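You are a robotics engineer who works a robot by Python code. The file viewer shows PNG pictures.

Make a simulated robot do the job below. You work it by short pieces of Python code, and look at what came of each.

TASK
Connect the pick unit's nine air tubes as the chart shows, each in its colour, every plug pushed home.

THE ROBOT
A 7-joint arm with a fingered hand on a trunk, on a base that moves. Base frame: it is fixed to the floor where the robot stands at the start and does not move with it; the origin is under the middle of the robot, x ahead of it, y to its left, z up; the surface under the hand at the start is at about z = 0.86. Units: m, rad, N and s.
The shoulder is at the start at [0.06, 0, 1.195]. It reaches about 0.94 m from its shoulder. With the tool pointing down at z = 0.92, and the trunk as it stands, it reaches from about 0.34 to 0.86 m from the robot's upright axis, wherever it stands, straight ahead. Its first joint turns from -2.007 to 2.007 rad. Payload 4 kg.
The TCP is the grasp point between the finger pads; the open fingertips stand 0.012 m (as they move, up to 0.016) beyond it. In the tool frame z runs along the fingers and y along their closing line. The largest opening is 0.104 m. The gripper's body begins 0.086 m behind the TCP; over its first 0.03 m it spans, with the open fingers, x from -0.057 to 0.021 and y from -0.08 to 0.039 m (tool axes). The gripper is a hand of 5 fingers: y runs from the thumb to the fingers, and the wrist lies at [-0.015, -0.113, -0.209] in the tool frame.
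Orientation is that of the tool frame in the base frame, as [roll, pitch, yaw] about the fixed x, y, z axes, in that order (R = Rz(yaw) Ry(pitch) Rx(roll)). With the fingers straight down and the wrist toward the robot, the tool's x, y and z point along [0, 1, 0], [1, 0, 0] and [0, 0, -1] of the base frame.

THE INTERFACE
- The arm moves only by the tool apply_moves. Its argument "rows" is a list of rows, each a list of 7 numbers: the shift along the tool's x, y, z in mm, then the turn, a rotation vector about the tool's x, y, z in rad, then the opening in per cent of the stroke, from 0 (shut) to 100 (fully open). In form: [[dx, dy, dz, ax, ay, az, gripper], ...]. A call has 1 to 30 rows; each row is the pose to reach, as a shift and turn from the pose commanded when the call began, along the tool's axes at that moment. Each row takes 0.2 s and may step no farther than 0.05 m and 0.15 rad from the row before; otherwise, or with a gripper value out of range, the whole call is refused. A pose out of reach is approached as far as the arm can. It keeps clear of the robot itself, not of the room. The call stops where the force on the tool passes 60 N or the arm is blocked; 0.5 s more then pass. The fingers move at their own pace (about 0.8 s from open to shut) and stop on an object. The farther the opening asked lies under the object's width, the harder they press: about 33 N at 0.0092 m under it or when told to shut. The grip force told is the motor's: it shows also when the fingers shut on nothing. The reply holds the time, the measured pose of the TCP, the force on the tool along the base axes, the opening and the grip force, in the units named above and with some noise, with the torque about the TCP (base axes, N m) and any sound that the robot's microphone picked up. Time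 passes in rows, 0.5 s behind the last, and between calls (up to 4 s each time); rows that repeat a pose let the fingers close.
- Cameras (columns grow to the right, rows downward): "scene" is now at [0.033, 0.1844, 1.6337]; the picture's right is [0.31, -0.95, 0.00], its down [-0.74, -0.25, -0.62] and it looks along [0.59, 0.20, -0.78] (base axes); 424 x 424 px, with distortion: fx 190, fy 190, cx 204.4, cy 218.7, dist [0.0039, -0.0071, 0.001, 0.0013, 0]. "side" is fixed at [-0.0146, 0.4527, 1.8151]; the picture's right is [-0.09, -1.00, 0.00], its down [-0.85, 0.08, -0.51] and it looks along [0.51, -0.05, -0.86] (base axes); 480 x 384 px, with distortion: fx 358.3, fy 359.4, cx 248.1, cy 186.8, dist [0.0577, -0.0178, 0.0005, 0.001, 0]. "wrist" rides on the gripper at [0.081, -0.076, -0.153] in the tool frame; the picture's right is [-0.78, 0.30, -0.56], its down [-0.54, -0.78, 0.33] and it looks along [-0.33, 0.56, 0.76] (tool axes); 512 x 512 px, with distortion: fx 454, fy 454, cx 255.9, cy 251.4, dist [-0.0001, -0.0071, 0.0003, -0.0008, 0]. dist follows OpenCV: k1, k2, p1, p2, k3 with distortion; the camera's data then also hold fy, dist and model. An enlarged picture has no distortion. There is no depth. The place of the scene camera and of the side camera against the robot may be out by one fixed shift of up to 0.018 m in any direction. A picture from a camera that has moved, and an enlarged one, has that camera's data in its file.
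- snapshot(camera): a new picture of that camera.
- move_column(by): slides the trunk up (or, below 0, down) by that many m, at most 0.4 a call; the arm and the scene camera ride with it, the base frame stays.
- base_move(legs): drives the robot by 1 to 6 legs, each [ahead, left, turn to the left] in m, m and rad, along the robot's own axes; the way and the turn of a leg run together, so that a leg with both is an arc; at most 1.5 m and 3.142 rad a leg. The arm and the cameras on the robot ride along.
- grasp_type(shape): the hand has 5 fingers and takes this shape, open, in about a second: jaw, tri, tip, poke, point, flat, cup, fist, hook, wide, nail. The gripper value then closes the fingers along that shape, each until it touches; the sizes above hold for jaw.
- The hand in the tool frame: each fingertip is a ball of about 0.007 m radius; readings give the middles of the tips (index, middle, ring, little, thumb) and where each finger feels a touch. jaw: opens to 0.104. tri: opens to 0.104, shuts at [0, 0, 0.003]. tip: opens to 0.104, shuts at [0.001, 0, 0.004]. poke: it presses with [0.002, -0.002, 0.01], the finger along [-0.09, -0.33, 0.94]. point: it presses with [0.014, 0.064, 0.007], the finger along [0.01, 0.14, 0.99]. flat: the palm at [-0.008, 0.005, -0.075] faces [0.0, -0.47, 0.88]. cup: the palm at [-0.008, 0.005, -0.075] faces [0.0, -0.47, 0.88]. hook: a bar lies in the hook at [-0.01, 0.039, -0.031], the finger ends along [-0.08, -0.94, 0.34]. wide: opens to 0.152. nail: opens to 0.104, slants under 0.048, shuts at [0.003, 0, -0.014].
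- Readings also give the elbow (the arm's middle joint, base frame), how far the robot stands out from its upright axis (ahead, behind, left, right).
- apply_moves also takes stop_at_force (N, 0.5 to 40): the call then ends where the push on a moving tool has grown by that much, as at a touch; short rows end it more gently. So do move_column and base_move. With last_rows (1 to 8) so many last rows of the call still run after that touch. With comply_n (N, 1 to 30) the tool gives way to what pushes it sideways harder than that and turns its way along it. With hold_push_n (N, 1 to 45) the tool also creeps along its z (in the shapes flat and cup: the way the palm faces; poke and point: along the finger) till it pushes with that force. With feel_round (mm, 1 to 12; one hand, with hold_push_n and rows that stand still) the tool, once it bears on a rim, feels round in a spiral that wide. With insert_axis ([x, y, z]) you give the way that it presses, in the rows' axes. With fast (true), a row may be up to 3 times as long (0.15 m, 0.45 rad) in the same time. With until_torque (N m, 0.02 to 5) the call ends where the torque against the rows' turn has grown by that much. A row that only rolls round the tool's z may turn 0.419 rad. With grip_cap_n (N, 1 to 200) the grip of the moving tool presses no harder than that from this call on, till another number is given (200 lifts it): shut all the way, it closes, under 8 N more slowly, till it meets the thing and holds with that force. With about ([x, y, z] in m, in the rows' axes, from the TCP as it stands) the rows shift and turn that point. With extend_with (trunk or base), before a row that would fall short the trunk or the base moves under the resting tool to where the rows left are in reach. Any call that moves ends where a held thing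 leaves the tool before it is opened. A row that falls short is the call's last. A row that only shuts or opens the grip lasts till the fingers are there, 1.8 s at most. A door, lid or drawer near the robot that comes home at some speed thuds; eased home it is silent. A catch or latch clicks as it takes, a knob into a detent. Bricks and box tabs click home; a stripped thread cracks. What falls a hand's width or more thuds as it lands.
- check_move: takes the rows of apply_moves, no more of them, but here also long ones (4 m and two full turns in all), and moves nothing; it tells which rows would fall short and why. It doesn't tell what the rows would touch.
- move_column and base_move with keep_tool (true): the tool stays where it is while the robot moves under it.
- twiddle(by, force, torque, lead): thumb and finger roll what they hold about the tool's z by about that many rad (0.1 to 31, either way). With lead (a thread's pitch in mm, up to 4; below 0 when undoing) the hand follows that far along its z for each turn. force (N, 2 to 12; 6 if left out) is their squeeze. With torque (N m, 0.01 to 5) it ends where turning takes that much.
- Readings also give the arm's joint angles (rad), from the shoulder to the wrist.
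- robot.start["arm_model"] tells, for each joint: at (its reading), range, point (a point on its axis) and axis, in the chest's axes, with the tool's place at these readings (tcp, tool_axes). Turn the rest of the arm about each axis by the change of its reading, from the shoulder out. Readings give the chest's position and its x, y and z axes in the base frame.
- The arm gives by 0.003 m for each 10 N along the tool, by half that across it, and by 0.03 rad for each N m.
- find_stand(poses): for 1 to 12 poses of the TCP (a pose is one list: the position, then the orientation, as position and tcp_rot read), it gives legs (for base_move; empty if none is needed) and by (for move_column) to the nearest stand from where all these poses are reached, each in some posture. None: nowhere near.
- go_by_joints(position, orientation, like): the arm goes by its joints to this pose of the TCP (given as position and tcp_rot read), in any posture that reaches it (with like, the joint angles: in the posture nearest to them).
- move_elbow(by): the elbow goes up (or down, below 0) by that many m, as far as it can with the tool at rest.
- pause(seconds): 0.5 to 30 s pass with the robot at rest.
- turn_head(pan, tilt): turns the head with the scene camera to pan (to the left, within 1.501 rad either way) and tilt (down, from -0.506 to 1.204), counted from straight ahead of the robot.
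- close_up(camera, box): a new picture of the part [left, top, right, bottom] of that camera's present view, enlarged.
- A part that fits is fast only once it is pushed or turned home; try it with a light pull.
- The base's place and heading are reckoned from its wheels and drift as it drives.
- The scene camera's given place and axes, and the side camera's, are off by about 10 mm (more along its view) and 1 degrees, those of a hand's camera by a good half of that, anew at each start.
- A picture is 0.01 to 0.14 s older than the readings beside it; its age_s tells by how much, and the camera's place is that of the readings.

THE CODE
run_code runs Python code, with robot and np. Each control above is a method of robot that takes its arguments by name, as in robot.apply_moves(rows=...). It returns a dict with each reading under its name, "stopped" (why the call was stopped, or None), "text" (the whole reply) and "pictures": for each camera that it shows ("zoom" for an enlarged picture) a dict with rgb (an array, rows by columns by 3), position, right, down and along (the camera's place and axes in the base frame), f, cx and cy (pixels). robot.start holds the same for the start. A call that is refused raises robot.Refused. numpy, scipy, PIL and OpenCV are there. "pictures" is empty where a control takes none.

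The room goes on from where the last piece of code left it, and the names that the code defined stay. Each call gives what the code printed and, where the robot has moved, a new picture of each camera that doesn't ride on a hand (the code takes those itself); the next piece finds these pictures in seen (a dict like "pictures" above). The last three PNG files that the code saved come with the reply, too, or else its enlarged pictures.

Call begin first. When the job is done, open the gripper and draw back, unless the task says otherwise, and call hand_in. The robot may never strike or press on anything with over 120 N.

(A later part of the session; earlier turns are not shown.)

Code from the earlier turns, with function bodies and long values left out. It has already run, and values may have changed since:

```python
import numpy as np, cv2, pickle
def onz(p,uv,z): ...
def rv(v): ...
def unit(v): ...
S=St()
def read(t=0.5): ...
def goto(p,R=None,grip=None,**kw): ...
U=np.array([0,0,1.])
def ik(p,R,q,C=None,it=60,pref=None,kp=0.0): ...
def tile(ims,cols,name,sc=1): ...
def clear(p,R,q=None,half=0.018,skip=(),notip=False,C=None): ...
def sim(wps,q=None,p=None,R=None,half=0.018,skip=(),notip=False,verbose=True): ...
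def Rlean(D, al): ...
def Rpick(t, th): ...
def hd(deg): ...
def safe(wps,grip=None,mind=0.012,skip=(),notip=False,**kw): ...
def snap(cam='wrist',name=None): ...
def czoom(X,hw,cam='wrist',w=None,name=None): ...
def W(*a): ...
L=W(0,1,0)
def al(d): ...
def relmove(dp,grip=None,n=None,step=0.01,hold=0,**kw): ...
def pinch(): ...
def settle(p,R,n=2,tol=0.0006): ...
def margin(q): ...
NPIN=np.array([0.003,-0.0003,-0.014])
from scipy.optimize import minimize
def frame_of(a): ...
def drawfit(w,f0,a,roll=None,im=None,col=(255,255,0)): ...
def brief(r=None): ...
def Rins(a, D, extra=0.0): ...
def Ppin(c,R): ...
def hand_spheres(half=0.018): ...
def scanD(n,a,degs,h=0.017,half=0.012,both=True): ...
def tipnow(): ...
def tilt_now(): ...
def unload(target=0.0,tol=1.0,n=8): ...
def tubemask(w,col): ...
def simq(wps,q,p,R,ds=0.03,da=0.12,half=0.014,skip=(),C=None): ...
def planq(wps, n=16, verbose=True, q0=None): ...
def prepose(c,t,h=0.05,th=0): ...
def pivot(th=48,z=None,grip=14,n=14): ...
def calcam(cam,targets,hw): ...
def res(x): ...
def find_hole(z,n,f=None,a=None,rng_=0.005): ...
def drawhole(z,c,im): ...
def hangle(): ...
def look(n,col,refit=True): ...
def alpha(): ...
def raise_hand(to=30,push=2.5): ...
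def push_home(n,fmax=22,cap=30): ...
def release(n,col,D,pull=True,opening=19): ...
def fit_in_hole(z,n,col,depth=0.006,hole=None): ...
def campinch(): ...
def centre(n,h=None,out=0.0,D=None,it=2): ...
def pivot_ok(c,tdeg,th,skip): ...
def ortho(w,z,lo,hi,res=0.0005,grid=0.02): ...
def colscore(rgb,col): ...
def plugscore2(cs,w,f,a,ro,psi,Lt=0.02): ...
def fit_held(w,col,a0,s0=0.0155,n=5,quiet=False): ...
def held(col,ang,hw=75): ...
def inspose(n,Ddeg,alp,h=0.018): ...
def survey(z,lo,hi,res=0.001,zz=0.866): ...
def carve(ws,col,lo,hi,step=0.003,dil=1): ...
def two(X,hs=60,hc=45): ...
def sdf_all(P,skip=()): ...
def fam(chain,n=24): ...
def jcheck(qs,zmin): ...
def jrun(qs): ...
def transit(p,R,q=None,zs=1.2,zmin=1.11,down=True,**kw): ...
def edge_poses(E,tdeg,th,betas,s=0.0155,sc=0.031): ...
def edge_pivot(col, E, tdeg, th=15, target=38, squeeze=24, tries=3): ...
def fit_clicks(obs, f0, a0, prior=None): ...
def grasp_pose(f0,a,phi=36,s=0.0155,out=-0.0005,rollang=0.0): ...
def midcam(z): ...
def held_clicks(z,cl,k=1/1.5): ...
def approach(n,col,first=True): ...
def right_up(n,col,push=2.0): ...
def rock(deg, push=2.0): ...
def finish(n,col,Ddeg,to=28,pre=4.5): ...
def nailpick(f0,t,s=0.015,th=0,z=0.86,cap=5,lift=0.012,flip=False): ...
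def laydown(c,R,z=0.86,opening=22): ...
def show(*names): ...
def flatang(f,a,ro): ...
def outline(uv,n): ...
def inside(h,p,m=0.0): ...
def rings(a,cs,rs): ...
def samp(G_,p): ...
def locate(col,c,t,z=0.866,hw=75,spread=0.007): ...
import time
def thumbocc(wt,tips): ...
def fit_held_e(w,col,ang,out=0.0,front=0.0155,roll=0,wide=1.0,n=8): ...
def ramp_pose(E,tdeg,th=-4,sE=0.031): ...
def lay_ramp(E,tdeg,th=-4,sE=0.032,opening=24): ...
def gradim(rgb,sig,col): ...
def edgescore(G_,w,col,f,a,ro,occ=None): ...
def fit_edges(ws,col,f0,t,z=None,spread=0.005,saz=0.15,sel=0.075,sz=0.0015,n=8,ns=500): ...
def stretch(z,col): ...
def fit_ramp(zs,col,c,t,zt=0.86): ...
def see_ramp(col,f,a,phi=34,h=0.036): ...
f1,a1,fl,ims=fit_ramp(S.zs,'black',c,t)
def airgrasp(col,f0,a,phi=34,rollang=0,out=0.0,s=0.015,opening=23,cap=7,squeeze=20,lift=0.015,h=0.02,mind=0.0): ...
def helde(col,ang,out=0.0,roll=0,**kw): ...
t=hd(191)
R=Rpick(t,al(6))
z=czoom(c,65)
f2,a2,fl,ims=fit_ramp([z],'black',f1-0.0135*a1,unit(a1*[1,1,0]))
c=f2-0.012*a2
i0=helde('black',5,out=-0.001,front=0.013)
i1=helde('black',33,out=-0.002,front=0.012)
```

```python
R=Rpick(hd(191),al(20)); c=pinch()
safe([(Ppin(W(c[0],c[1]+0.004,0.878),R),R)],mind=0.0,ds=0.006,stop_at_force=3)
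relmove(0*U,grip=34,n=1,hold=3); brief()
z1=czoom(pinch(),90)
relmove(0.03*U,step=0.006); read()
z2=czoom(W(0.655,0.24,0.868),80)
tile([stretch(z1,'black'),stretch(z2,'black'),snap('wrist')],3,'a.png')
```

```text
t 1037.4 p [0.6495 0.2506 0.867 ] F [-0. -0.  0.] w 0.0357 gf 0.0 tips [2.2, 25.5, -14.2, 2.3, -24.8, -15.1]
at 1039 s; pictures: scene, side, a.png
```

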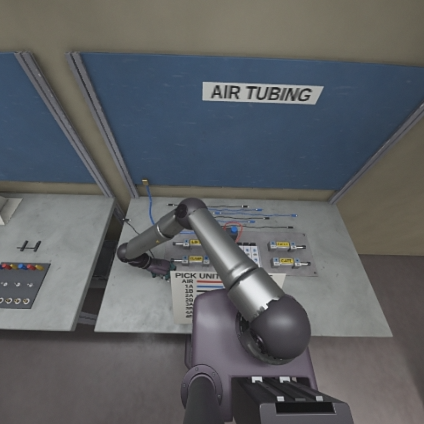

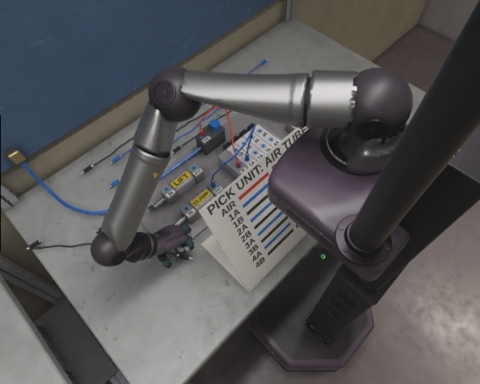

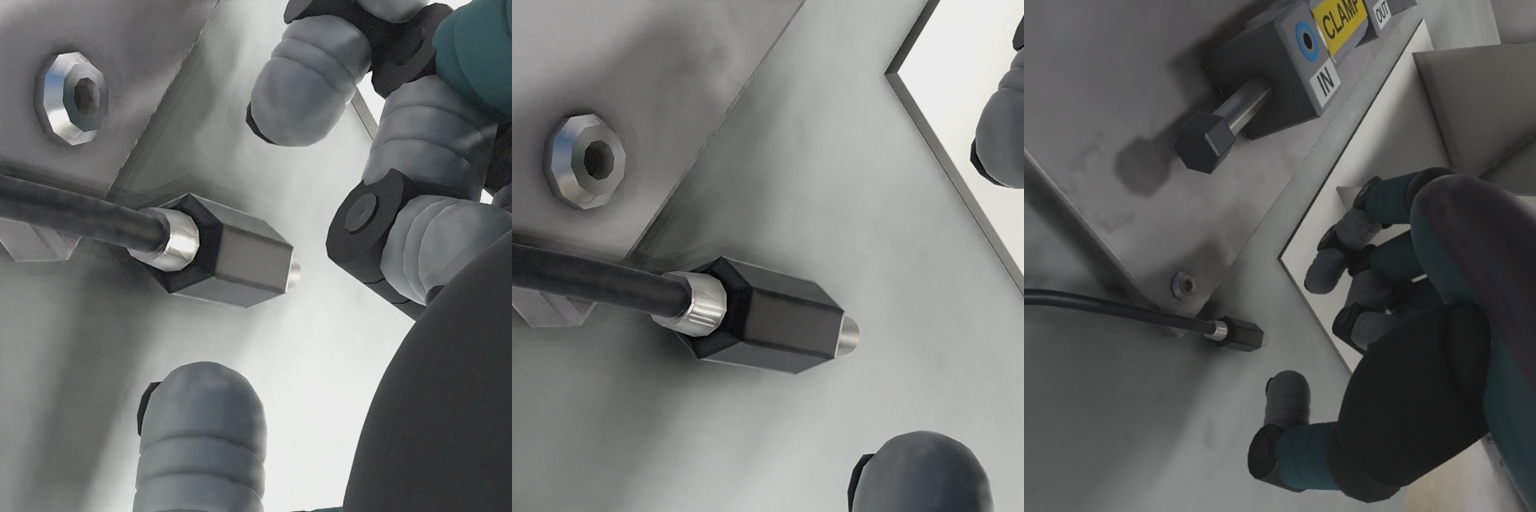

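```python
c=onz(z2,(768-512,318),0.869); c=np.array(c).ravel(); print(c)
t=hd(212); z2=czoom(c,60)
R=Rpick(hd(180),al(0)); safe([(Ppin(c+0.05*U+0.012*t+0.012*L,R),R)],mind=0.004); read(); z1=czoom(c,60)
S.zs=[z1,z2]; f1,a1,fl,ims=fit_ramp(S.zs,'black',c,t); tile(ims,2,'a.png')
for phi in (10,25,33):
    pg,Rg,nr=grasp_pose(f1,a1,phi=phi,s=0.015,out=0.0,rollang=0); print(phi,clear(pg,Rg,None,0.018)[:4], pg+Rg@np.array([0.004,0.036,-0.016]))
```

```text
[0.65   0.2473 0.869 ]
ramp f [0.6396 0.2401 0.8651] az -146.0 el -9.9 mid z 0.8677 flat 25 score 0.46
10 [(-0.0035, 'chart', 'palm'), (-0.0008, 'table', 'tip'), (-0.0004, 'plate', 'idx'), (0.031, 'rodC', 'idx')] [0.6733 0.2182 0.8692]
25 [(-0.0015, 'plate', 'idx'), (-0.0008, 'table', 'tip'), (0.0082, 'chart', 'knuckle'), (0.0243, 'rodC', 'idx')] [0.6736 0.2184 0.8688]
33 [(-0.0022, 'plate', 'idx'), (-0.0008, 'table', 'tip'), (0.0117, 'chart', 'knuckle'), (0.0182, 'rodC', 'idx')] [0.6738 0.2185 0.8686]
at 1041 s; pictures: scene, side, a.png
```

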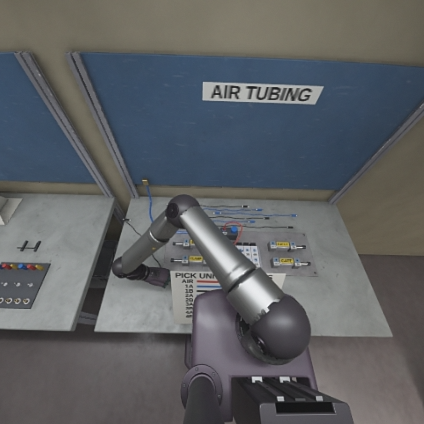

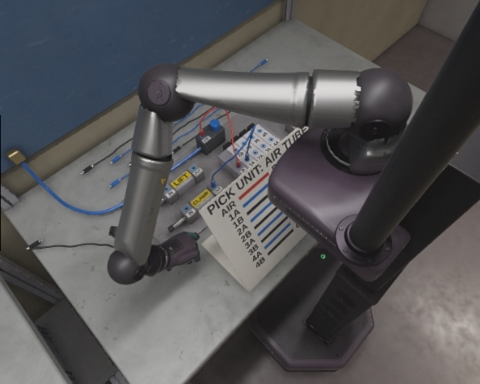

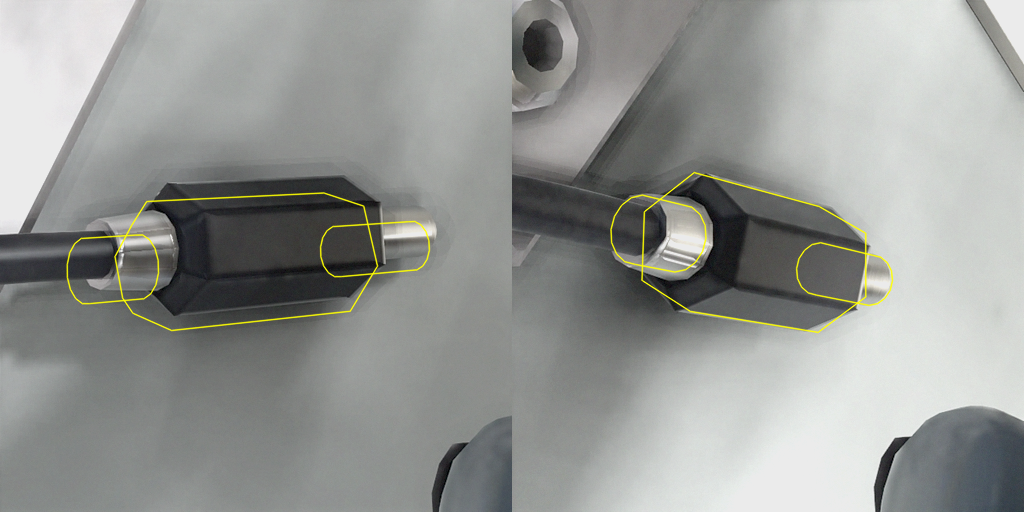

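```python
src='''
def shifted(w,d): o=dict(w); o['position']=w['position']+(d[0]*w['right']+d[1]*w['down'])*0.001; return o
def fit_edges2(ws,col,f0,t,spread=0.004,saz=0.2,sel=0.1,sz=0.002,n=8,ns=700):
    # two views, with a free relative shift between them
    az0=np.arctan2(t[1],t[0]); el0=np.arcsin(t[2]); c0=f0-0.0135*t
    def un(x):
        az=az0+x[2]*0.05; el=el0+x[5]*0.05; a=np.array([np.cos(az)*np.cos(el),np.sin(az)*np.cos(el),np.sin(el)])
        c=c0+np.array([x[0],x[1],x[4]])*0.001; b,cc=frame_of(a); y=unit(np.cross(U,a)); return c+0.0135*a,a,np.arctan2(y@cc,y@b)+x[3]*0.2
    def vs(x): return [shifted(ws[0],x[6:8]),shifted(ws[1],-x[6:8])]
    rng=np.random.default_rng(0); sc=np.array([spread*1000,spread*1000,saz/0.05,1.5,sz*600,sel*10,0.4,0.4])
    st=[rng.normal(0,1,8)*sc*(i>0) for i in range(ns)]
    for sig,keep,h in ((6,n,1.5),(3,3,0.7),(1.3,3,0.35),(1.3,1,0.2)):
        Gs=[gradim(w['rgb'],sig,col) for w in ws]
        def cost(x):
            f,a,ro=un(x); return -np.mean([edgescore(G_,w,col,f,a,ro) for G_,w in zip(Gs,vs(x))])+0.012*((x[4]*0.001/sz)**2+(x[5]*0.05/sel)**2+(x[6:8]**2).sum()/0.7**2)
        st=sorted(st,key=cost)[:keep]
        if sig==3: st=[np.r_[x[:3],x[3]+d,x[4:]] for x in st[:2] for d in (0,1.3,2.6,3.9)]
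        rs=sorted((minimize(cost,x,method='Nelder-Mead',options=dict(initial_simplex=np.vstack([x,x+np.diag([1,1,1,1,1,1,.5,.5])*h]),xatol=0.03,fatol=5e-4,maxfev=600)) for x in st),key=lambda r:r.fun); st=[r.x for r in rs]
    f,a,ro=un(st[0]); return f,a,ro,-rs[0].fun,vs(st[0]),st[0][6:8]
def fit_ramp(zs,col,c,t,zt=0.86,el=0.2,zc=0.009,**kw):
    a0=unit(t-el*U); c=W(c[0],c[1],zt+zc)
    f1,a1,ro1,sc,vs,sh=fit_edges2(zs,col,c+0.0135*a0,a0,**kw); fl=flatang(f1,a1,ro1)
    print('ramp f',f1,'az %.1f el %.1f mid z %.4f flat %.0f score %.2f'%(np.degrees(np.arctan2(a1[1],a1[0])),np.degrees(np.arcsin(a1[2])),(f1-0.0155*a1)[2],fl,sc),'shift',np.round(sh,1))
    return f1,a1,fl,[drawfit(z,f1,a1,ro1,stretch(z,col)) for z in vs]
def yawed(f,a,deg,s=0.015):
    c=f-s*a; a2=rv(U*al(deg))@a; return c+s*a2,a2
'''
open('lib36.py','w').write(src); exec(src)
t0=time.time(); f1,a1,fl,ims=fit_ramp(S.zs,'black',c,t); print(time.time()-t0); tile(ims,2,'a.png')
# how noisy is the camera pose per snapshot?
P_=[]
for i in range(6):
    w=snap('wrist'); P_.append(w['tp']+w['tR']@NPIN)
P_=np.array(P_); print(np.round((P_-P_.mean(0))*1000,1)); 
Q=[]
for i in range(4):
    read(); Q.append(S.p+S.R@NPIN); w=snap('wrist'); Q.append(w['tp']+w['tR']@NPIN)
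print(np.round((np.array(Q)-P_.mean(0))*1000,1))
```

```text
ramp f [0.6398 0.2393 0.8657] az -145.9 el -10.2 mid z 0.8684 flat -6 score 0.74 shift [-0.8  0.8]
6.288162708282471
[[-0.  0.  0.]
 [-0.  0.  0.]
 [-0.  0.  0.]
 [-0.  0.  0.]
 [-0.  0.  0.]
 [-0.  0.  0.]]
[[-1.2  2.   0.6]
 [-0.  -0.  -0.1]
 [-1.2  2.   0.6]
 [-0.  -0.  -0.1]
 [-1.2  2.   0.6]
 [-0.  -0.  -0.1]
 [-1.2  2.   0.6]
 [-0.  -0.  -0.1]]
at 1043 s; pictures: scene, side, a.png
```

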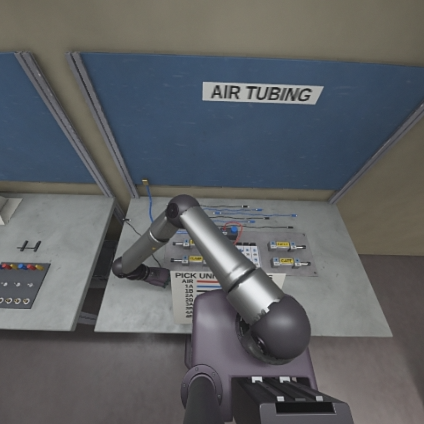

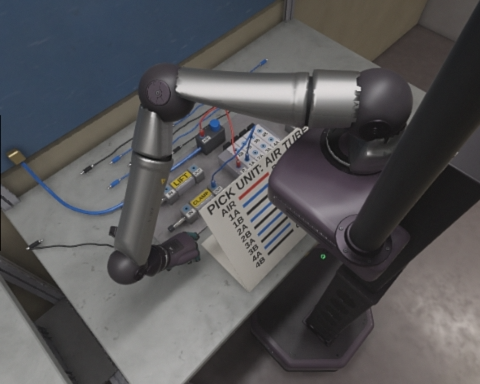

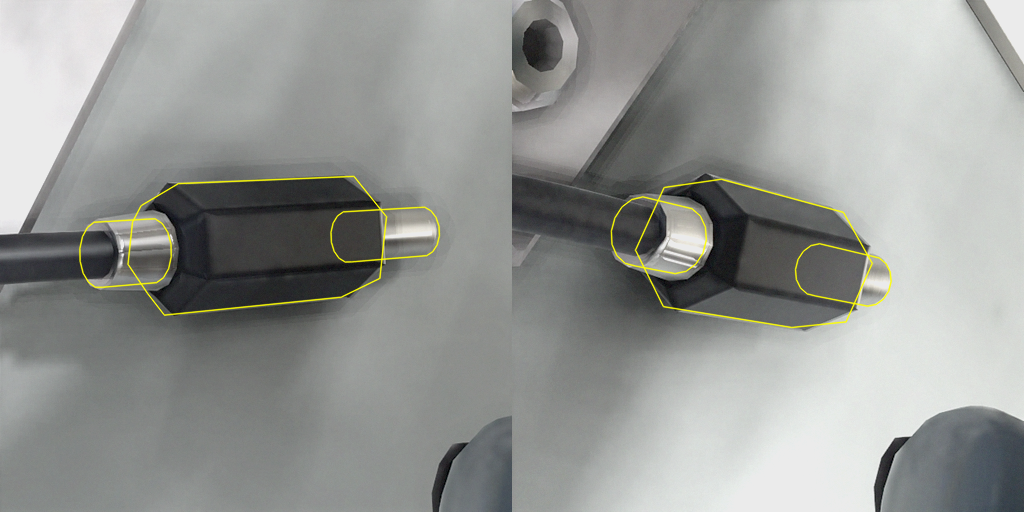

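```python
src='''
CP=np.array([0.003,-0.002,-0.0143])
def inhand():
    ph=np.arctan2(S.ha[2],-S.ha[0]); nrm=np.array([np.sin(ph),0,np.cos(ph)]); d=S.hf-CP
    fr=float(d@S.ha); c=S.hf-fr*S.ha; return float((c-CP)@nrm),fr,nrm
def airgrasp(col,f0,a,phi=34,rollang=0,out=0.0,s=0.0155,opening=22,cap=4,squeeze=20,lift=0.015,h=0.02,mind=-0.002,tries=3):
    pg,Rg,nr=grasp_pose(f0,a,phi=phi,s=s,out=out,rollang=rollang)
    safe([(pg-h*nr,Rg)],grip=opening,mind=mind,ds=0.02); settle(pg-h*nr,Rg)
    goto(pg-0.009*nr,Rg,ds=0.004,stop_at_force=2.0)
    w=snap('wrist'); cp=np.array([0.003,-0.001,-0.0145]); e=((w['tp']+w['tR']@cp)+(S.p+S.R@cp))/2-(pg+Rg@cp)
    el=e-nr*(e@nr)
    if np.linalg.norm(el)>0.0004: relmove(-el,n=1)
    r=relmove(-nr*(e@nr),step=0.001,stop_at_force=2.0); left=(pg-S.p)@nr; print('left over %.1f mm'%(left*1000))
    ims=[]
    if r['stopped'] and left>0.004: return False,[stretch(czoom(f0-s*a,90),col)]
    for k in range(tries):
        relmove(0*U,grip=0,n=1,hold=5,grip_cap_n=cap); brief()
        if S.w<0.003: return False,[stretch(czoom(f0-s*a,90),col)]
        ims=[helde(col,phi,wide=1.3)]; o,fr,nrm=inhand()
        if (abs(o-out)<0.0012 and abs(fr-s)<0.002) or k==tries-1: break
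        if o>out and S.f[2]>1.5 and abs(fr-s)<0.002: break
        relmove(0*U,grip=opening-4,n=1,hold=1)
        relmove(S.R@(nrm*(o-out)+S.ha*(fr-s)),step=0.001,stop_at_force=2.5)
    if abs(o)>0.0028: return False,ims
    relmove(0*U,n=1,hold=3,grip_cap_n=10); relmove(lift*U,step=0.005); relmove(0*U,n=1,hold=3,grip_cap_n=squeeze); brief()
    return S.w>0.003,ims+[helde(col,phi)]
'''
open('lib37.py','w').write(src); exec(src)
fy,ay=yawed(f1,a1,-11)
pg,Rg,nr=grasp_pose(fy,ay,phi=33); print(clear(pg,Rg,None,0.018)[:4], pg+Rg@np.array([0.004,0.036,-0.016]))
ok,ims=airgrasp('black',fy,ay,phi=33,s=0.015); print(ok); tile(ims,2,'a.png')
```

```text
[(-0.0005, 'table', 'tip'), (0.0008, 'plate', 'idx'), (0.0141, 'chart', 'knuckle'), (0.0211, 'rodC', 'idx')] [0.6684 0.2144 0.8689]
STOPPED stopped in row 11: touch
left over -0.1 mm
t 1052.4 p [0.643  0.2432 0.856 ] F [-0.  -0.1  0.4] w 0.0092 gf 3.1 tips [3.2, 10.4, -13.9, 2.3, -14.0, -15.1] i[2, 4, -14] t[4, -7, -14]
held: angle 32.6 yaw 5.3 out -0.3 y 0.4 front 14.3 roll -10 score 0.35 tip [-19.2   0.8  -0.5]
t 1055.3 p [0.6434 0.2422 0.8712] F [ 0.1 -0.2 -0.2] w 0.0072 gf 8.9 tips [4.0, 9.2, -14.4, 3.5, -13.2, -15.0] i[2, 5, -12] t[4, -8, -14]
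held: angle 28.8 yaw 2.6 out -0.4 y 0.4 front 13.7 roll -16 score 0.59 tip [-19.6  -0.4  -2.3]
True
at 1055 s; pictures: scene, side, a.png
```

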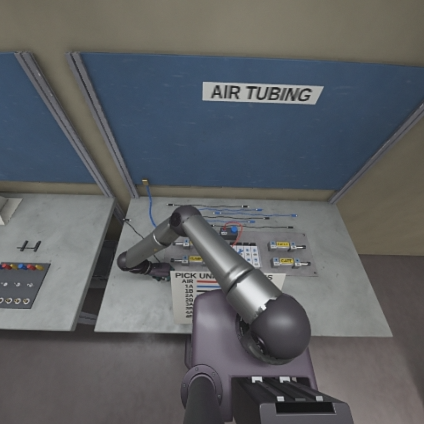

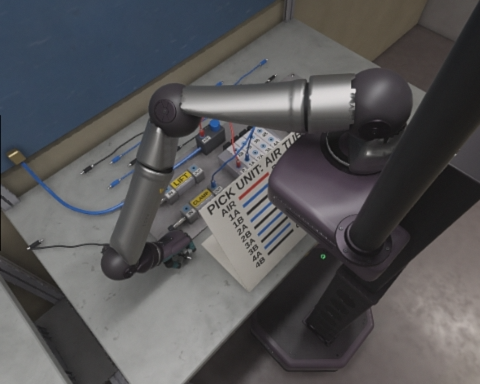

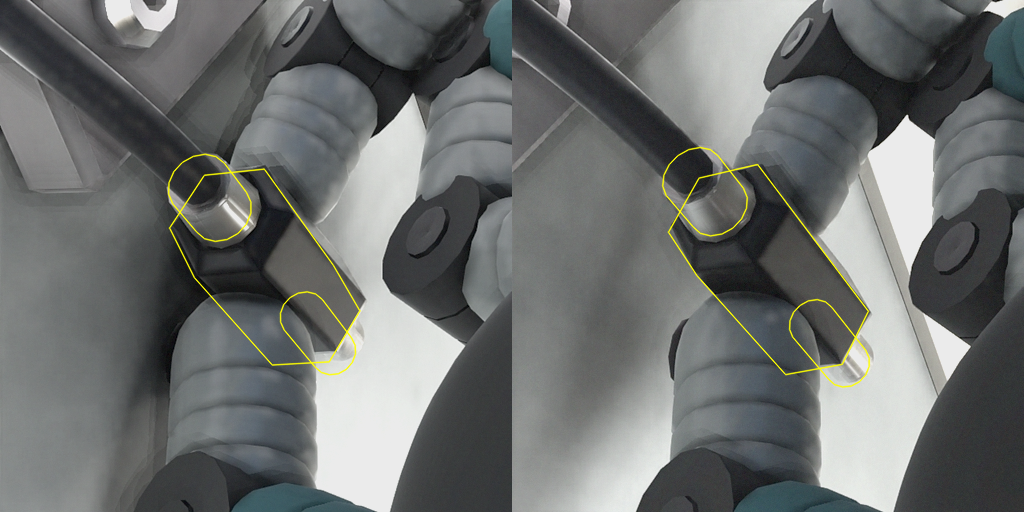

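```python
relmove(0*U,n=1,hold=4,grip_cap_n=22); brief()
def PP(f,l,z,td,th): R=Rpick(hd(td),al(th)); return (Ppin(W(f,l,z),R),R)
for ch in ([PP(0.56,0.29,0.93,195,25),PP(0.52,0.31,1.05,160,30),PP(0.53,0.33,1.17,125,50),PP(0.55,0.36,1.27,110,60),PP(0.62,0.32,1.15,105,20),PP(0.70,0.22,1.03,105,-25),inspose('CLAMP_IN',105,47,0.02)],
           [PP(0.56,0.29,0.93,195,25),PP(0.50,0.31,1.05,160,25),PP(0.48,0.33,1.17,115,45),PP(0.52,0.38,1.27,90,60),PP(0.62,0.32,1.15,90,20),PP(0.70,0.22,1.03,95,-25),inspose('CLAMP_IN',105,47,0.02)]):
    q=S.q;p,R=S.p,S.R
    for wp in ch:
        w_,e,q=sim([wp],q,p,R,half=0.011); p,R=wp
    print()
```

```text
t 1056.4 p [0.6433 0.2423 0.8712] F [-0.2 -0.  -0.2] w 0.0063 gf 10.1 tips [4.8, 8.7, -13.0, 3.5, -13.2, -15.0] i[3, 5, -12] t[5, -8, -14]
sim err 0.0000 margin 0.41 q [-0.73  1.71  0.92  1.17  2.09 -1.59 -0.21] [(0.0204, 'chart', 'palm'), (0.0208, 'carriage', 'upper'), (0.0227, 'table', 'tip'), (0.0315, 'plate', 'idx')]
sim err 0.0000 margin 0.41 q [-0.5   1.55  1.11  1.42  2.43 -1.47  0.27] [(0.027, 'carriage', 'upper'), (0.0555, 'chart', 'idx'), (0.077, 'table', 'tip'), (0.1289, 'plate', 'idx')]
sim err 0.0000 margin 0.19 q [-0.08  1.52  1.34  1.72  2.67 -1.11  0.46] [(0.0437, 'carriage', 'upper'), (0.0728, 'chart', 'idx'), (0.1954, 'table', 'tip'), (0.233, 'rodC', 'cam')]
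sim err 0.0000 margin 0.09 q [ 0.05  1.46  1.51  1.81  2.78 -0.91  0.56] [(0.0462, 'carriage', 'upper'), (0.1075, 'chart', 'cam'), (0.2487, 'blue1', 'upper'), (0.2813, 'CLAMP_IN', 'cam')]
sim err 0.0000 margin 0.09 q [-0.17  1.27  1.15  1.57  2.69 -1.14  0.9 ] [(0.0518, 'carriage', 'upper'), (0.1071, 'chart', 'idx'), (0.2641, 'rodC', 'thumb'), (0.2668, 'blue1', 'upper')]
sim err 0.0000 margin 0.18 q [-0.47  1.43  0.72  1.19  2.54 -1.54  1.12] [(0.0402, 'chart', 'idx'), (0.0514, 'carriage', 'upper'), (0.1186, 'CLAMP_IN', 'tip'), (0.1203, 'rodC', 'tip')]
sim err 0.0000 margin 0.28 q [-0.57  1.67  0.52  0.9   2.45 -1.73  1.16] [(0.0289, 'carriage', 'upper'), (0.0291, 'CLAMP_IN', 'knuckle'), (0.035, 'rodC', 'knuckle'), (0.0363, 'CLAMP', 'knuckle')]

sim err 0.0000 margin 0.41 q [-0.73  1.71  0.92  1.17  2.09 -1.59 -0.21] [(0.0204, 'chart', 'palm'), (0.0208, 'carriage', 'upper'), (0.0227, 'table', 'tip'), (0.0315, 'plate', 'idx')]
sim err 0.0000 margin 0.42 q [-0.55  1.52  1.1   1.46  2.4  -1.44  0.38] [(0.0273, 'carriage', 'upper'), (0.0554, 'chart', 'idx'), (0.077, 'table', 'tip'), (0.131, 'plate', 'idx')]
sim err 0.0000 margin 0.26 q [-0.1   1.45  1.32  1.91  2.61 -0.81  0.73] [(0.0456, 'carriage', 'upper'), (0.0711, 'chart', 'cam'), (0.193, 'table', 'tip'), (0.2493, 'rodC', 'cam')]
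sim err 0.0000 margin 0.22 q [ 0.05  1.34  1.46  2.05  2.64 -0.37  0.9 ] [(0.0511, 'carriage', 'upper'), (0.0786, 'chart', 'cam'), (0.2657, 'blue1', 'upper'), (0.2963, 'plugCLAMP_OUT', 'cam')]
sim err 0.0000 margin 0.16 q [-0.1   1.24  1.15  1.69  2.7  -0.92  1.08] [(0.0591, 'carriage', 'upper'), (0.1151, 'chart', 'idx'), (0.2616, 'rodC', 'thumb'), (0.2693, 'blue1', 'cam')]
sim err 0.0000 margin 0.16 q [-0.42  1.44  0.74  1.18  2.6  -1.51  1.22] [(0.0435, 'chart', 'idx'), (0.0509, 'carriage', 'upper'), (0.1182, 'CLAMP_IN', 'tip'), (0.1203, 'rodC', 'tip')]
sim err 0.0000 margin 0.28 q [-0.57  1.68  0.52  0.9   2.44 -1.73  1.17] [(0.0287, 'carriage', 'upper'), (0.0291, 'CLAMP_IN', 'knuckle'), (0.035, 'rodC', 'knuckle'), (0.0363, 'CLAMP', 'knuckle')]
at 1056 s; pictures: scene, side
```

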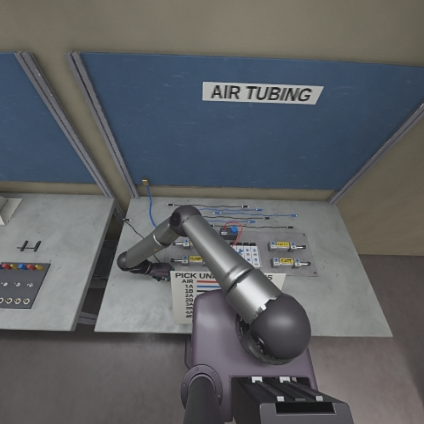

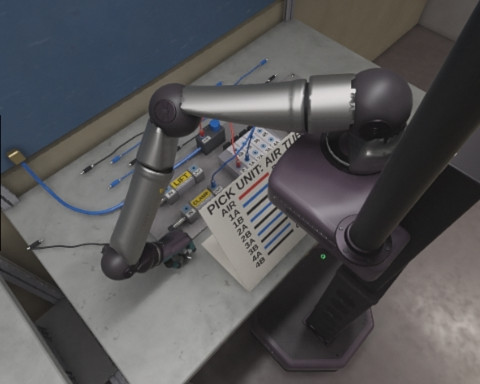

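```python
relmove(0*U,grip=3.5,n=1,hold=1); brief(); relmove(0*U,grip=0,n=1,hold=4,grip_cap_n=20); brief()
ch=[PP(0.56,0.29,0.93,195,25),PP(0.50,0.31,1.05,165,30),PP(0.48,0.33,1.17,120,48),PP(0.52,0.37,1.27,100,60),PP(0.62,0.32,1.15,95,20),PP(0.70,0.22,1.03,100,-25)]
safe(ch[:2],mind=0.0,ds=0.025,stop_at_force=3); brief()
i1=helde('black',29,front=0.014); tile([i1,snap('wrist')],2,'a.png')
```

```text
t 1057.0 p [0.6434 0.2422 0.8712] F [ 0.2  0.1 -0.2] w 0.0063 gf 5.0 tips [4.8, 8.7, -13.0, 3.5, -13.2, -15.0] i[2, 4, -13] t[4, -8, -14]
t 1058.2 p [0.6434 0.2422 0.8712] F [ 0.   0.2 -0.1] w 0.0067 gf 9.0 tips [2.9, 8.7, -12.6, 3.5, -13.2, -15.0] i[2, 4, -13] t[2, -8, -14]
t 1068.7 p [0.4887 0.3139 1.039 ] F [-0.7  0.6 -0.3] w 0.0066 gf 9.1 tips [4.2, 8.7, -13.8, 5.1, -12.2, -14.7] i[3, 4, -14] t[5, -8, -14]
held: angle 23.9 yaw -0.6 out -0.3 y 0.4 front 12.7 roll -6 score 0.77 tip [-19.7  -1.8  -4.6]
at 1069 s; pictures: scene, side, a.png
```

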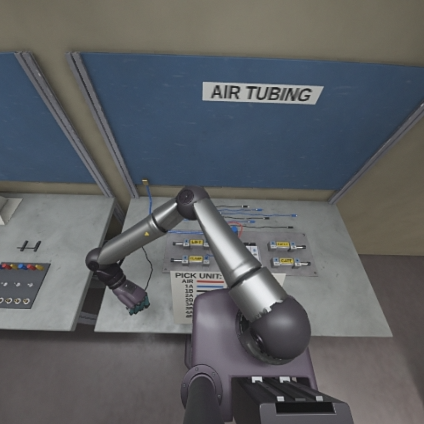

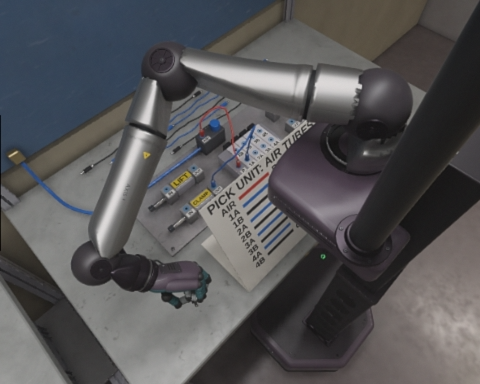

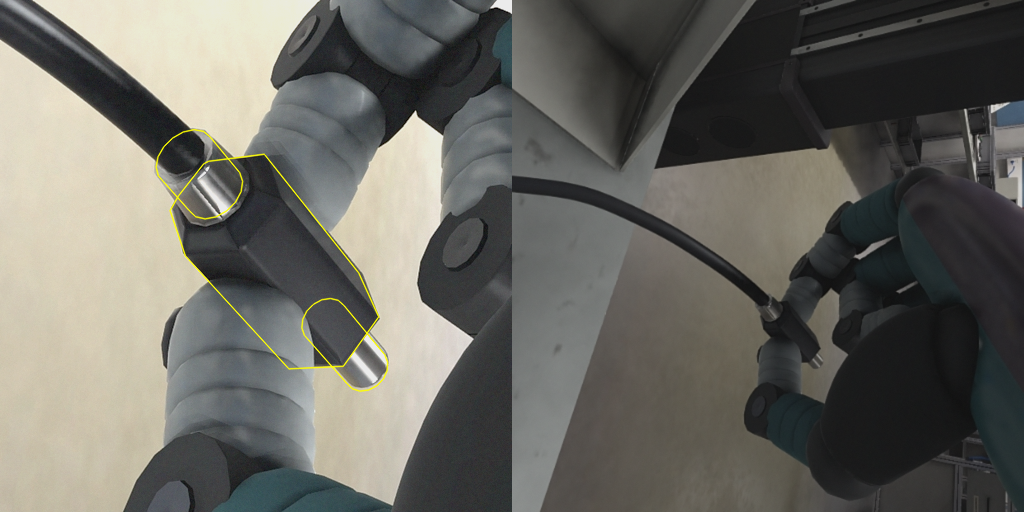

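```python
s=czoom(W(0.75,0.38,0.866),45,'scene'); o=ortho(s,0.866,(0.55,0.22),(1.0,0.56),res=0.0008,grid=0.05)
s2=czoom(W(0.75,0.38,0.866),110,'side'); o2=ortho(s2,0.866,(0.55,0.22),(1.0,0.56),res=0.0008,grid=0.05); tile([o,o2],2,'a.png')
i1=helde('black',24,front=0.013)
```

```text
held: angle 23.7 yaw -0.3 out -0.2 y 0.7 front 12.9 roll -8 score 0.77 tip [-19.9  -1.5  -4.4]
at 1069 s; pictures: a.png
```

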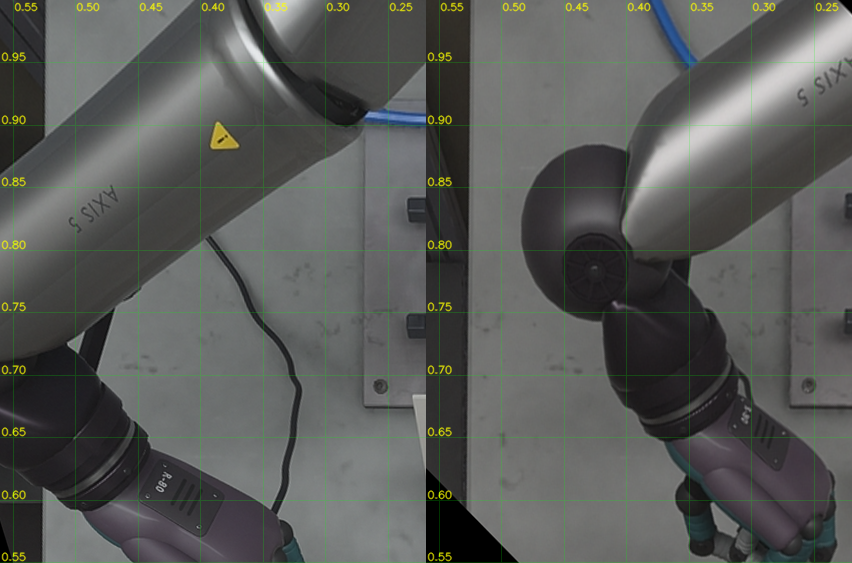

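```python
ch=[PP(0.48,0.33,1.12,130,50),PP(0.49,0.35,1.2,110,62),PP(0.52,0.38,1.265,100,66)]
sim(ch,half=0.011)
safe(ch,mind=0.0,ds=0.025,stop_at_force=3); brief()
i1=helde('black',24,front=0.013)
tile([i1,czoom(W(0.62,0.36,0.95),110,'side'),czoom(W(0.62,0.36,0.95),60,'scene')],3,'a.png')
```

```text
sim err 0.0000 margin 0.18 q [ 0.06  1.52  1.5   1.96  2.68 -0.57  0.63] [(0.039, 'carriage', 'upper'), (0.0486, 'chart', 'cam'), (0.1895, 'table', 'tip'), (0.2204, 'blue1', 'upper')]
t 1079.2 p [0.5165 0.3936 1.2651] F [-0.3  0.4  0.2] w 0.0066 gf 9.4 tips [4.9, 9.1, -14.8, 3.5, -13.2, -14.5] i[4, 4, -13] t[4, -8, -14]
held: angle 21.6 yaw 6.5 out -0.7 y 0.5 front 13.2 roll -13 score 0.51 tip [-20.5   1.4  -5.7]
at 1079 s; pictures: scene, side, a.png
```

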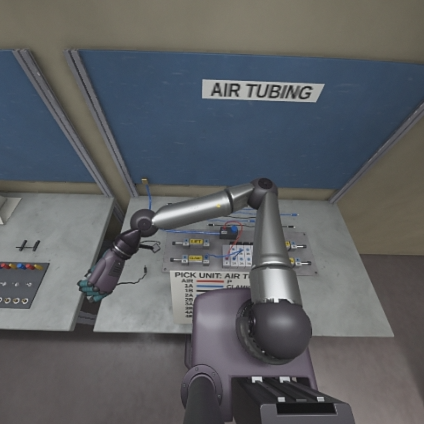

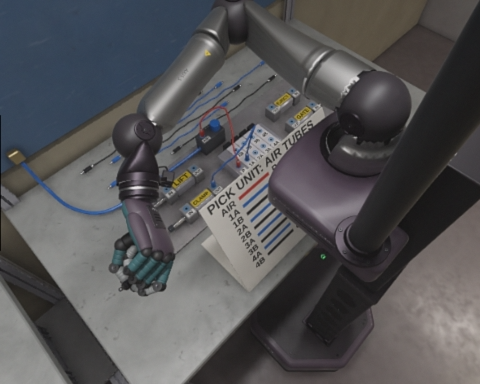

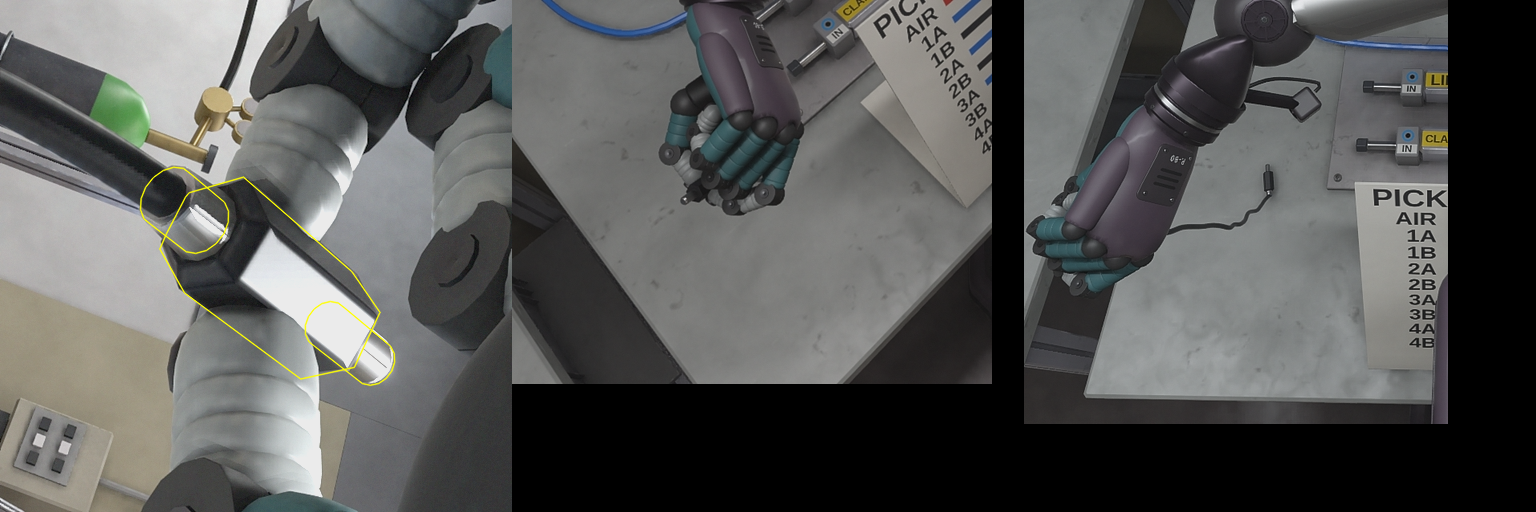

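```python
ch=[PP(0.48,0.375,1.275,100,66),PP(0.62,0.30,1.2,95,50),PP(0.74,0.22,1.10,85,20),PP(0.745,0.18,1.02,78,-25),inspose('CLAMP_IN',75,52,0.03)]
q=S.q;p,R=S.p,S.R
for wp in ch:
    w_,e,q=sim([wp],q,p,R,half=0.011); p,R=wp
for D in (60,75,90,105):
    pe,Re=inspose('CLAMP_IN',D,53,0.0); q_,e=ik(pe,Re,q); print(D,round(e,4),round(margin(q_),2),clear(pe-0.005*U,Re,q_,0.011)[:4])
```

```text
sim err 0.0000 margin 0.40 q [ 0.02  1.55  1.57  2.05  2.45 -0.51  0.9 ] [(0.0338, 'carriage', 'upper'), (0.1095, 'chart', 'cam'), (0.2168, 'blue1', 'upper'), (0.3272, 'wall', 'upper')]
sim err 0.0000 margin 0.36 q [ 0.27  1.55  1.47  1.9   2.5  -0.88  0.82] [(0.0357, 'carriage', 'upper'), (0.1031, 'chart', 'cam'), (0.2134, 'blue1', 'cam'), (0.2526, 'plugCLAMP_OUT', 'cam')]
sim err 0.0000 margin 0.36 q [ 0.22  1.45  1.22  1.58  2.48 -1.14  0.97] [(0.0375, 'carriage', 'upper'), (0.0641, 'chart', 'idx'), (0.184, 'CLAMP_IN', 'tip'), (0.1873, 'LIFT_IN', 'thumb')]
sim err 0.0000 margin 0.36 q [-0.18  1.53  0.9   1.15  2.5  -1.53  1.37] [(0.0381, 'carriage', 'upper'), (0.0797, 'chart', 'idx'), (0.0982, 'CLAMP_IN', 'tip'), (0.1016, 'CLAMP', 'tip')]
sim err 0.0000 margin 0.14 q [-0.39  1.78  0.74  0.72  2.53 -1.87  1.5 ] [(0.0105, 'carriage', 'upper'), (0.0357, 'CLAMP_IN', 'knuckle'), (0.0394, 'rodC', 'knuckle'), (0.0431, 'CLAMP', 'knuckle')]
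60 0.0 0.17 [(-0.0009, 'carriage', 'upper'), (0.0037, 'rodC', 'knuckle'), (0.0038, 'CLAMP_IN', 'knuckle'), (0.0114, 'CLAMP', 'tip')]
75 0.0001 0.11 [(-0.0017, 'carriage', 'upper'), (0.0036, 'rodC', 'knuckle'), (0.0062, 'CLAMP_IN', 'knuckle'), (0.0115, 'CLAMP', 'tip')]
90 0.0001 0.1 [(0.0004, 'carriage', 'upper'), (0.0036, 'rodC', 'knuckle'), (0.0069, 'CLAMP_IN', 'knuckle'), (0.0118, 'CLAMP', 'tip')]
105 0.0 0.14 [(0.0021, 'CLAMP_IN', 'knuckle'), (0.0036, 'rodC', 'knuckle'), (0.005, 'carriage', 'upper'), (0.0121, 'CLAMP', 'tip')]
at 1079 s; pictures: none, as the robot has not moved
```

```python
ch=[PP(0.48,0.375,1.275,100,66),PP(0.62,0.30,1.2,95,50),PP(0.74,0.22,1.10,88,20),PP(0.745,0.18,1.02,85,-25)]
safe(ch,mind=0.0,ds=0.03,stop_at_force=3); brief()
i0=helde('black',20,front=0.013,wide=1.5)
safe([inspose('CLAMP_IN',85,52,0.03)],mind=-0.01,ds=0.02,stop_at_force=3); brief(); print(np.round(S.q,2))
i1=helde('black',hangle(),front=0.013,wide=1.5)
tile([i1,snap('wrist'),czoom(W(0.66,0.3,0.95),110,'side'),czoom(W(0.66,0.3,0.95),60,'scene')],2,'a.png')
```

```text
t 1099.8 p [0.7467 0.177  1.0025] F [-0.1  0.2  0.6] w 0.0057 gf 9.0 tips [3.6, 9.3, -12.4, 3.5, -13.2, -14.5] i[4, 4, -14] t[4, -8, -15]
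held: angle 15.8 yaw 1.5 out -0.4 y 0.4 front 13.1 roll -9 score 0.80 tip [-21.3  -0.9  -7.9]
t 1103.6 p [0.7333 0.1379 0.9575] F [0.2 0.9 0. ] w 0.0065 gf 9.0 tips [3.8, 9.5, -13.4, 3.5, -13.2, -14.5] i[3, 4, -14] t[3, -7, -16]
[-0.43  1.76  0.74  0.78  2.44 -1.88  1.43]
held: angle 12.0 yaw 2.7 out -1.1 y 0.5 front 13.6 roll -2 score 0.77 tip [-22.2  -0.3 -10. ]
at 1104 s; pictures: scene, side, a.png
```

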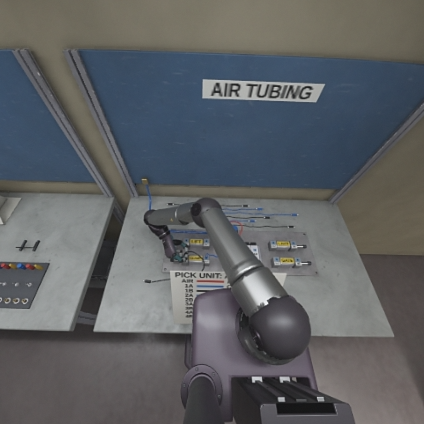

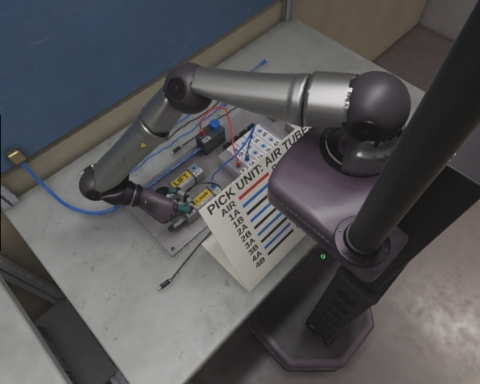

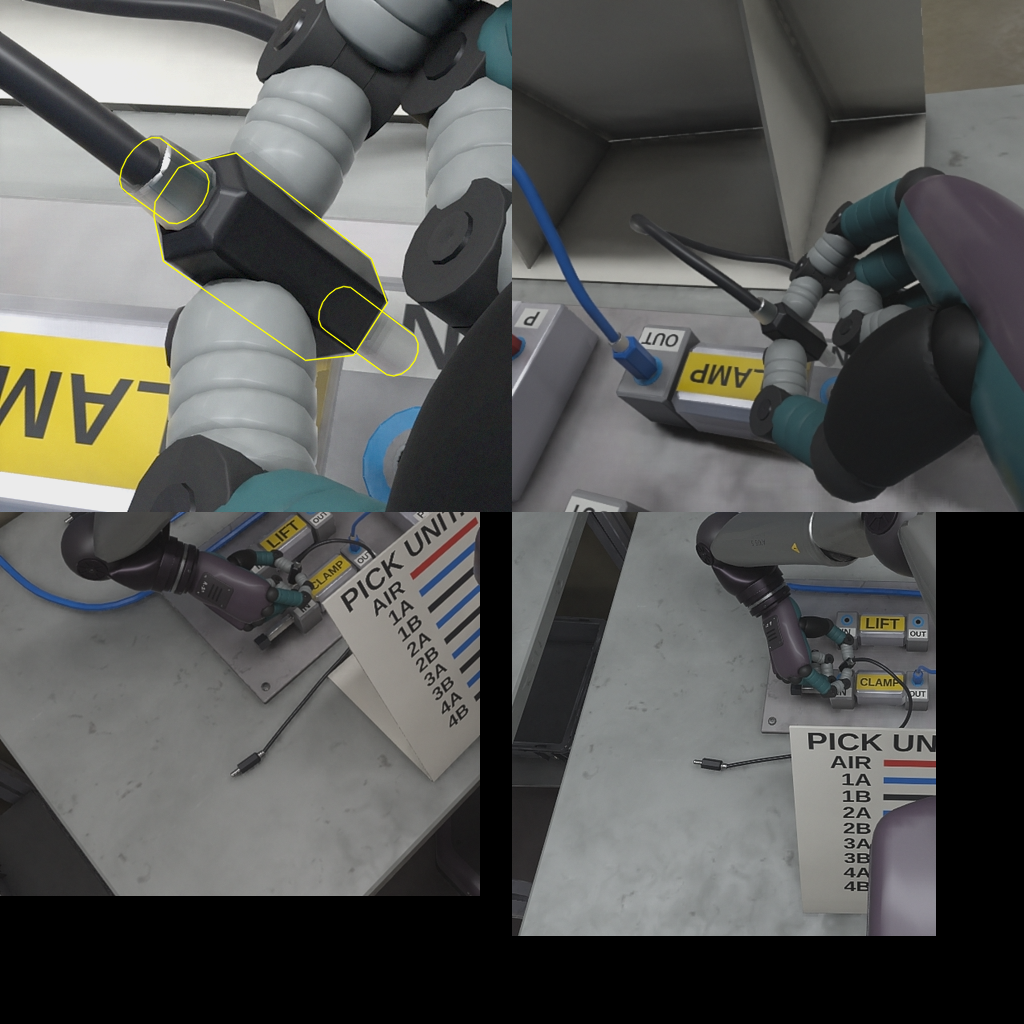

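```python
n='CLAMP_IN'
i0=helde('black',hangle(),front=0.0135,out=-0.001)
pe,Re=inspose(n,88,55,0.0); q_,e=ik(pe,Re,S.q); print(round(e,4),round(margin(q_),2),clear(pe-0.004*U,Re,None,0.011)[:4])
safe([inspose(n,88,55,0.012)],mind=-0.015,ds=0.01,stop_at_force=3); brief()
i1=helde('black',hangle(),front=0.0135,out=-0.001)
S.hoff=np.zeros(3); d,i2=look(n,'black',False)
tile([i1,i2],2,'a.png')
```

```text
held: angle 11.6 yaw 2.6 out -0.9 y 0.7 front 13.9 roll -4 score 0.77 tip [-22.6  -0.1  -9.9]
0.0 0.07 [(0.0022, 'rodC', 'knuckle'), (0.0029, 'CLAMP_IN', 'knuckle'), (0.0119, 'CLAMP', 'tip'), (0.0268, 'LIFT_IN', 'thumb')]
t 1105.5 p [0.7363 0.1343 0.9373] F [ 0.6  0.2 -0.1] w 0.0065 gf 9.3 tips [3.8, 9.5, -13.4, 3.5, -13.2, -14.5] i[4, 5, -14] t[4, -6, -15]
held: angle 11.3 yaw 2.3 out -0.7 y 0.7 front 13.9 roll -4 score 0.78 tip [-22.5  -0.3  -9.9]
  hole off [ 0.2 -1. ] score 0.37 tip->hole [ -0.3   1.4 -11.4] tilt [-1.6 23.9]
at 1105 s; pictures: scene, side, a.png
```

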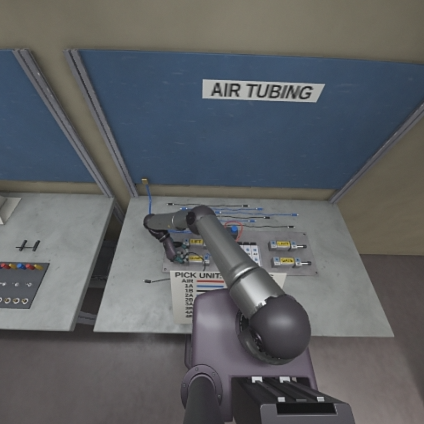

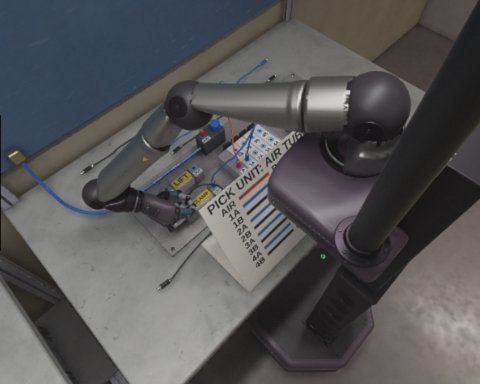

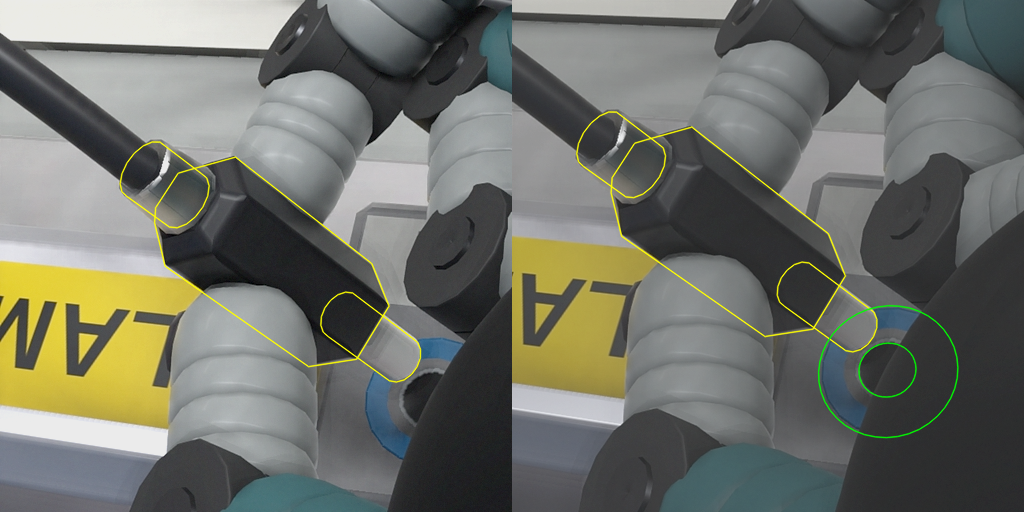

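```python
d,ims=approach(n,'black'); 
relmove(0.004*(S.R@S.ha),step=0.001,stop_at_force=2.0); brief(); d,i3=look(n,'black',False)
tile(ims+[i3],3,'a.png')
```

```text
hole off [ 0.2 -1. ] score 0.37 tip->hole [ -0.3   1.4 -11.4] tilt [-1.6 23.9]
  hole off [-0.   0.8] score 0.49 tip->hole [-0.2 -0.1 -5.6] tilt [-1.6 23.9]
  hole off [-0.2 -0.4] score 0.39 tip->hole [-0.8  0.6 -3.8] tilt [-1.6 23.9]
STOPPED stopped in row 8: touch
t 1110.1 p [0.7363 0.1344 0.9243] F [ 0.4 -0.2  0. ] w 0.0064 gf 11.0 tips [5.6, 9.4, -13.6, 3.5, -13.2, -14.5] i[5, 5, -13] t[4, -8, -15]
  hole off [ 0.6 -1. ] score 0.42 tip->hole [-0.6 -0.8  2.2] tilt [-1.6 23.9]
STOPPED stopped in row 3: touch
t 1111.1 p [0.7359 0.1341 0.9242] F [ 0.5 -0.2 -1. ] w 0.0064 gf 12.1 tips [4.0, 8.6, -14.4, 3.5, -13.2, -14.5] i[4, 4, -13] t[3, -8, -16]
  hole off [-0.2 -0.9] score 0.43 tip->hole [-0.  -0.5  1.9] tilt [-1.6 23.9]
at 1111 s; pictures: scene, side, a.png
```

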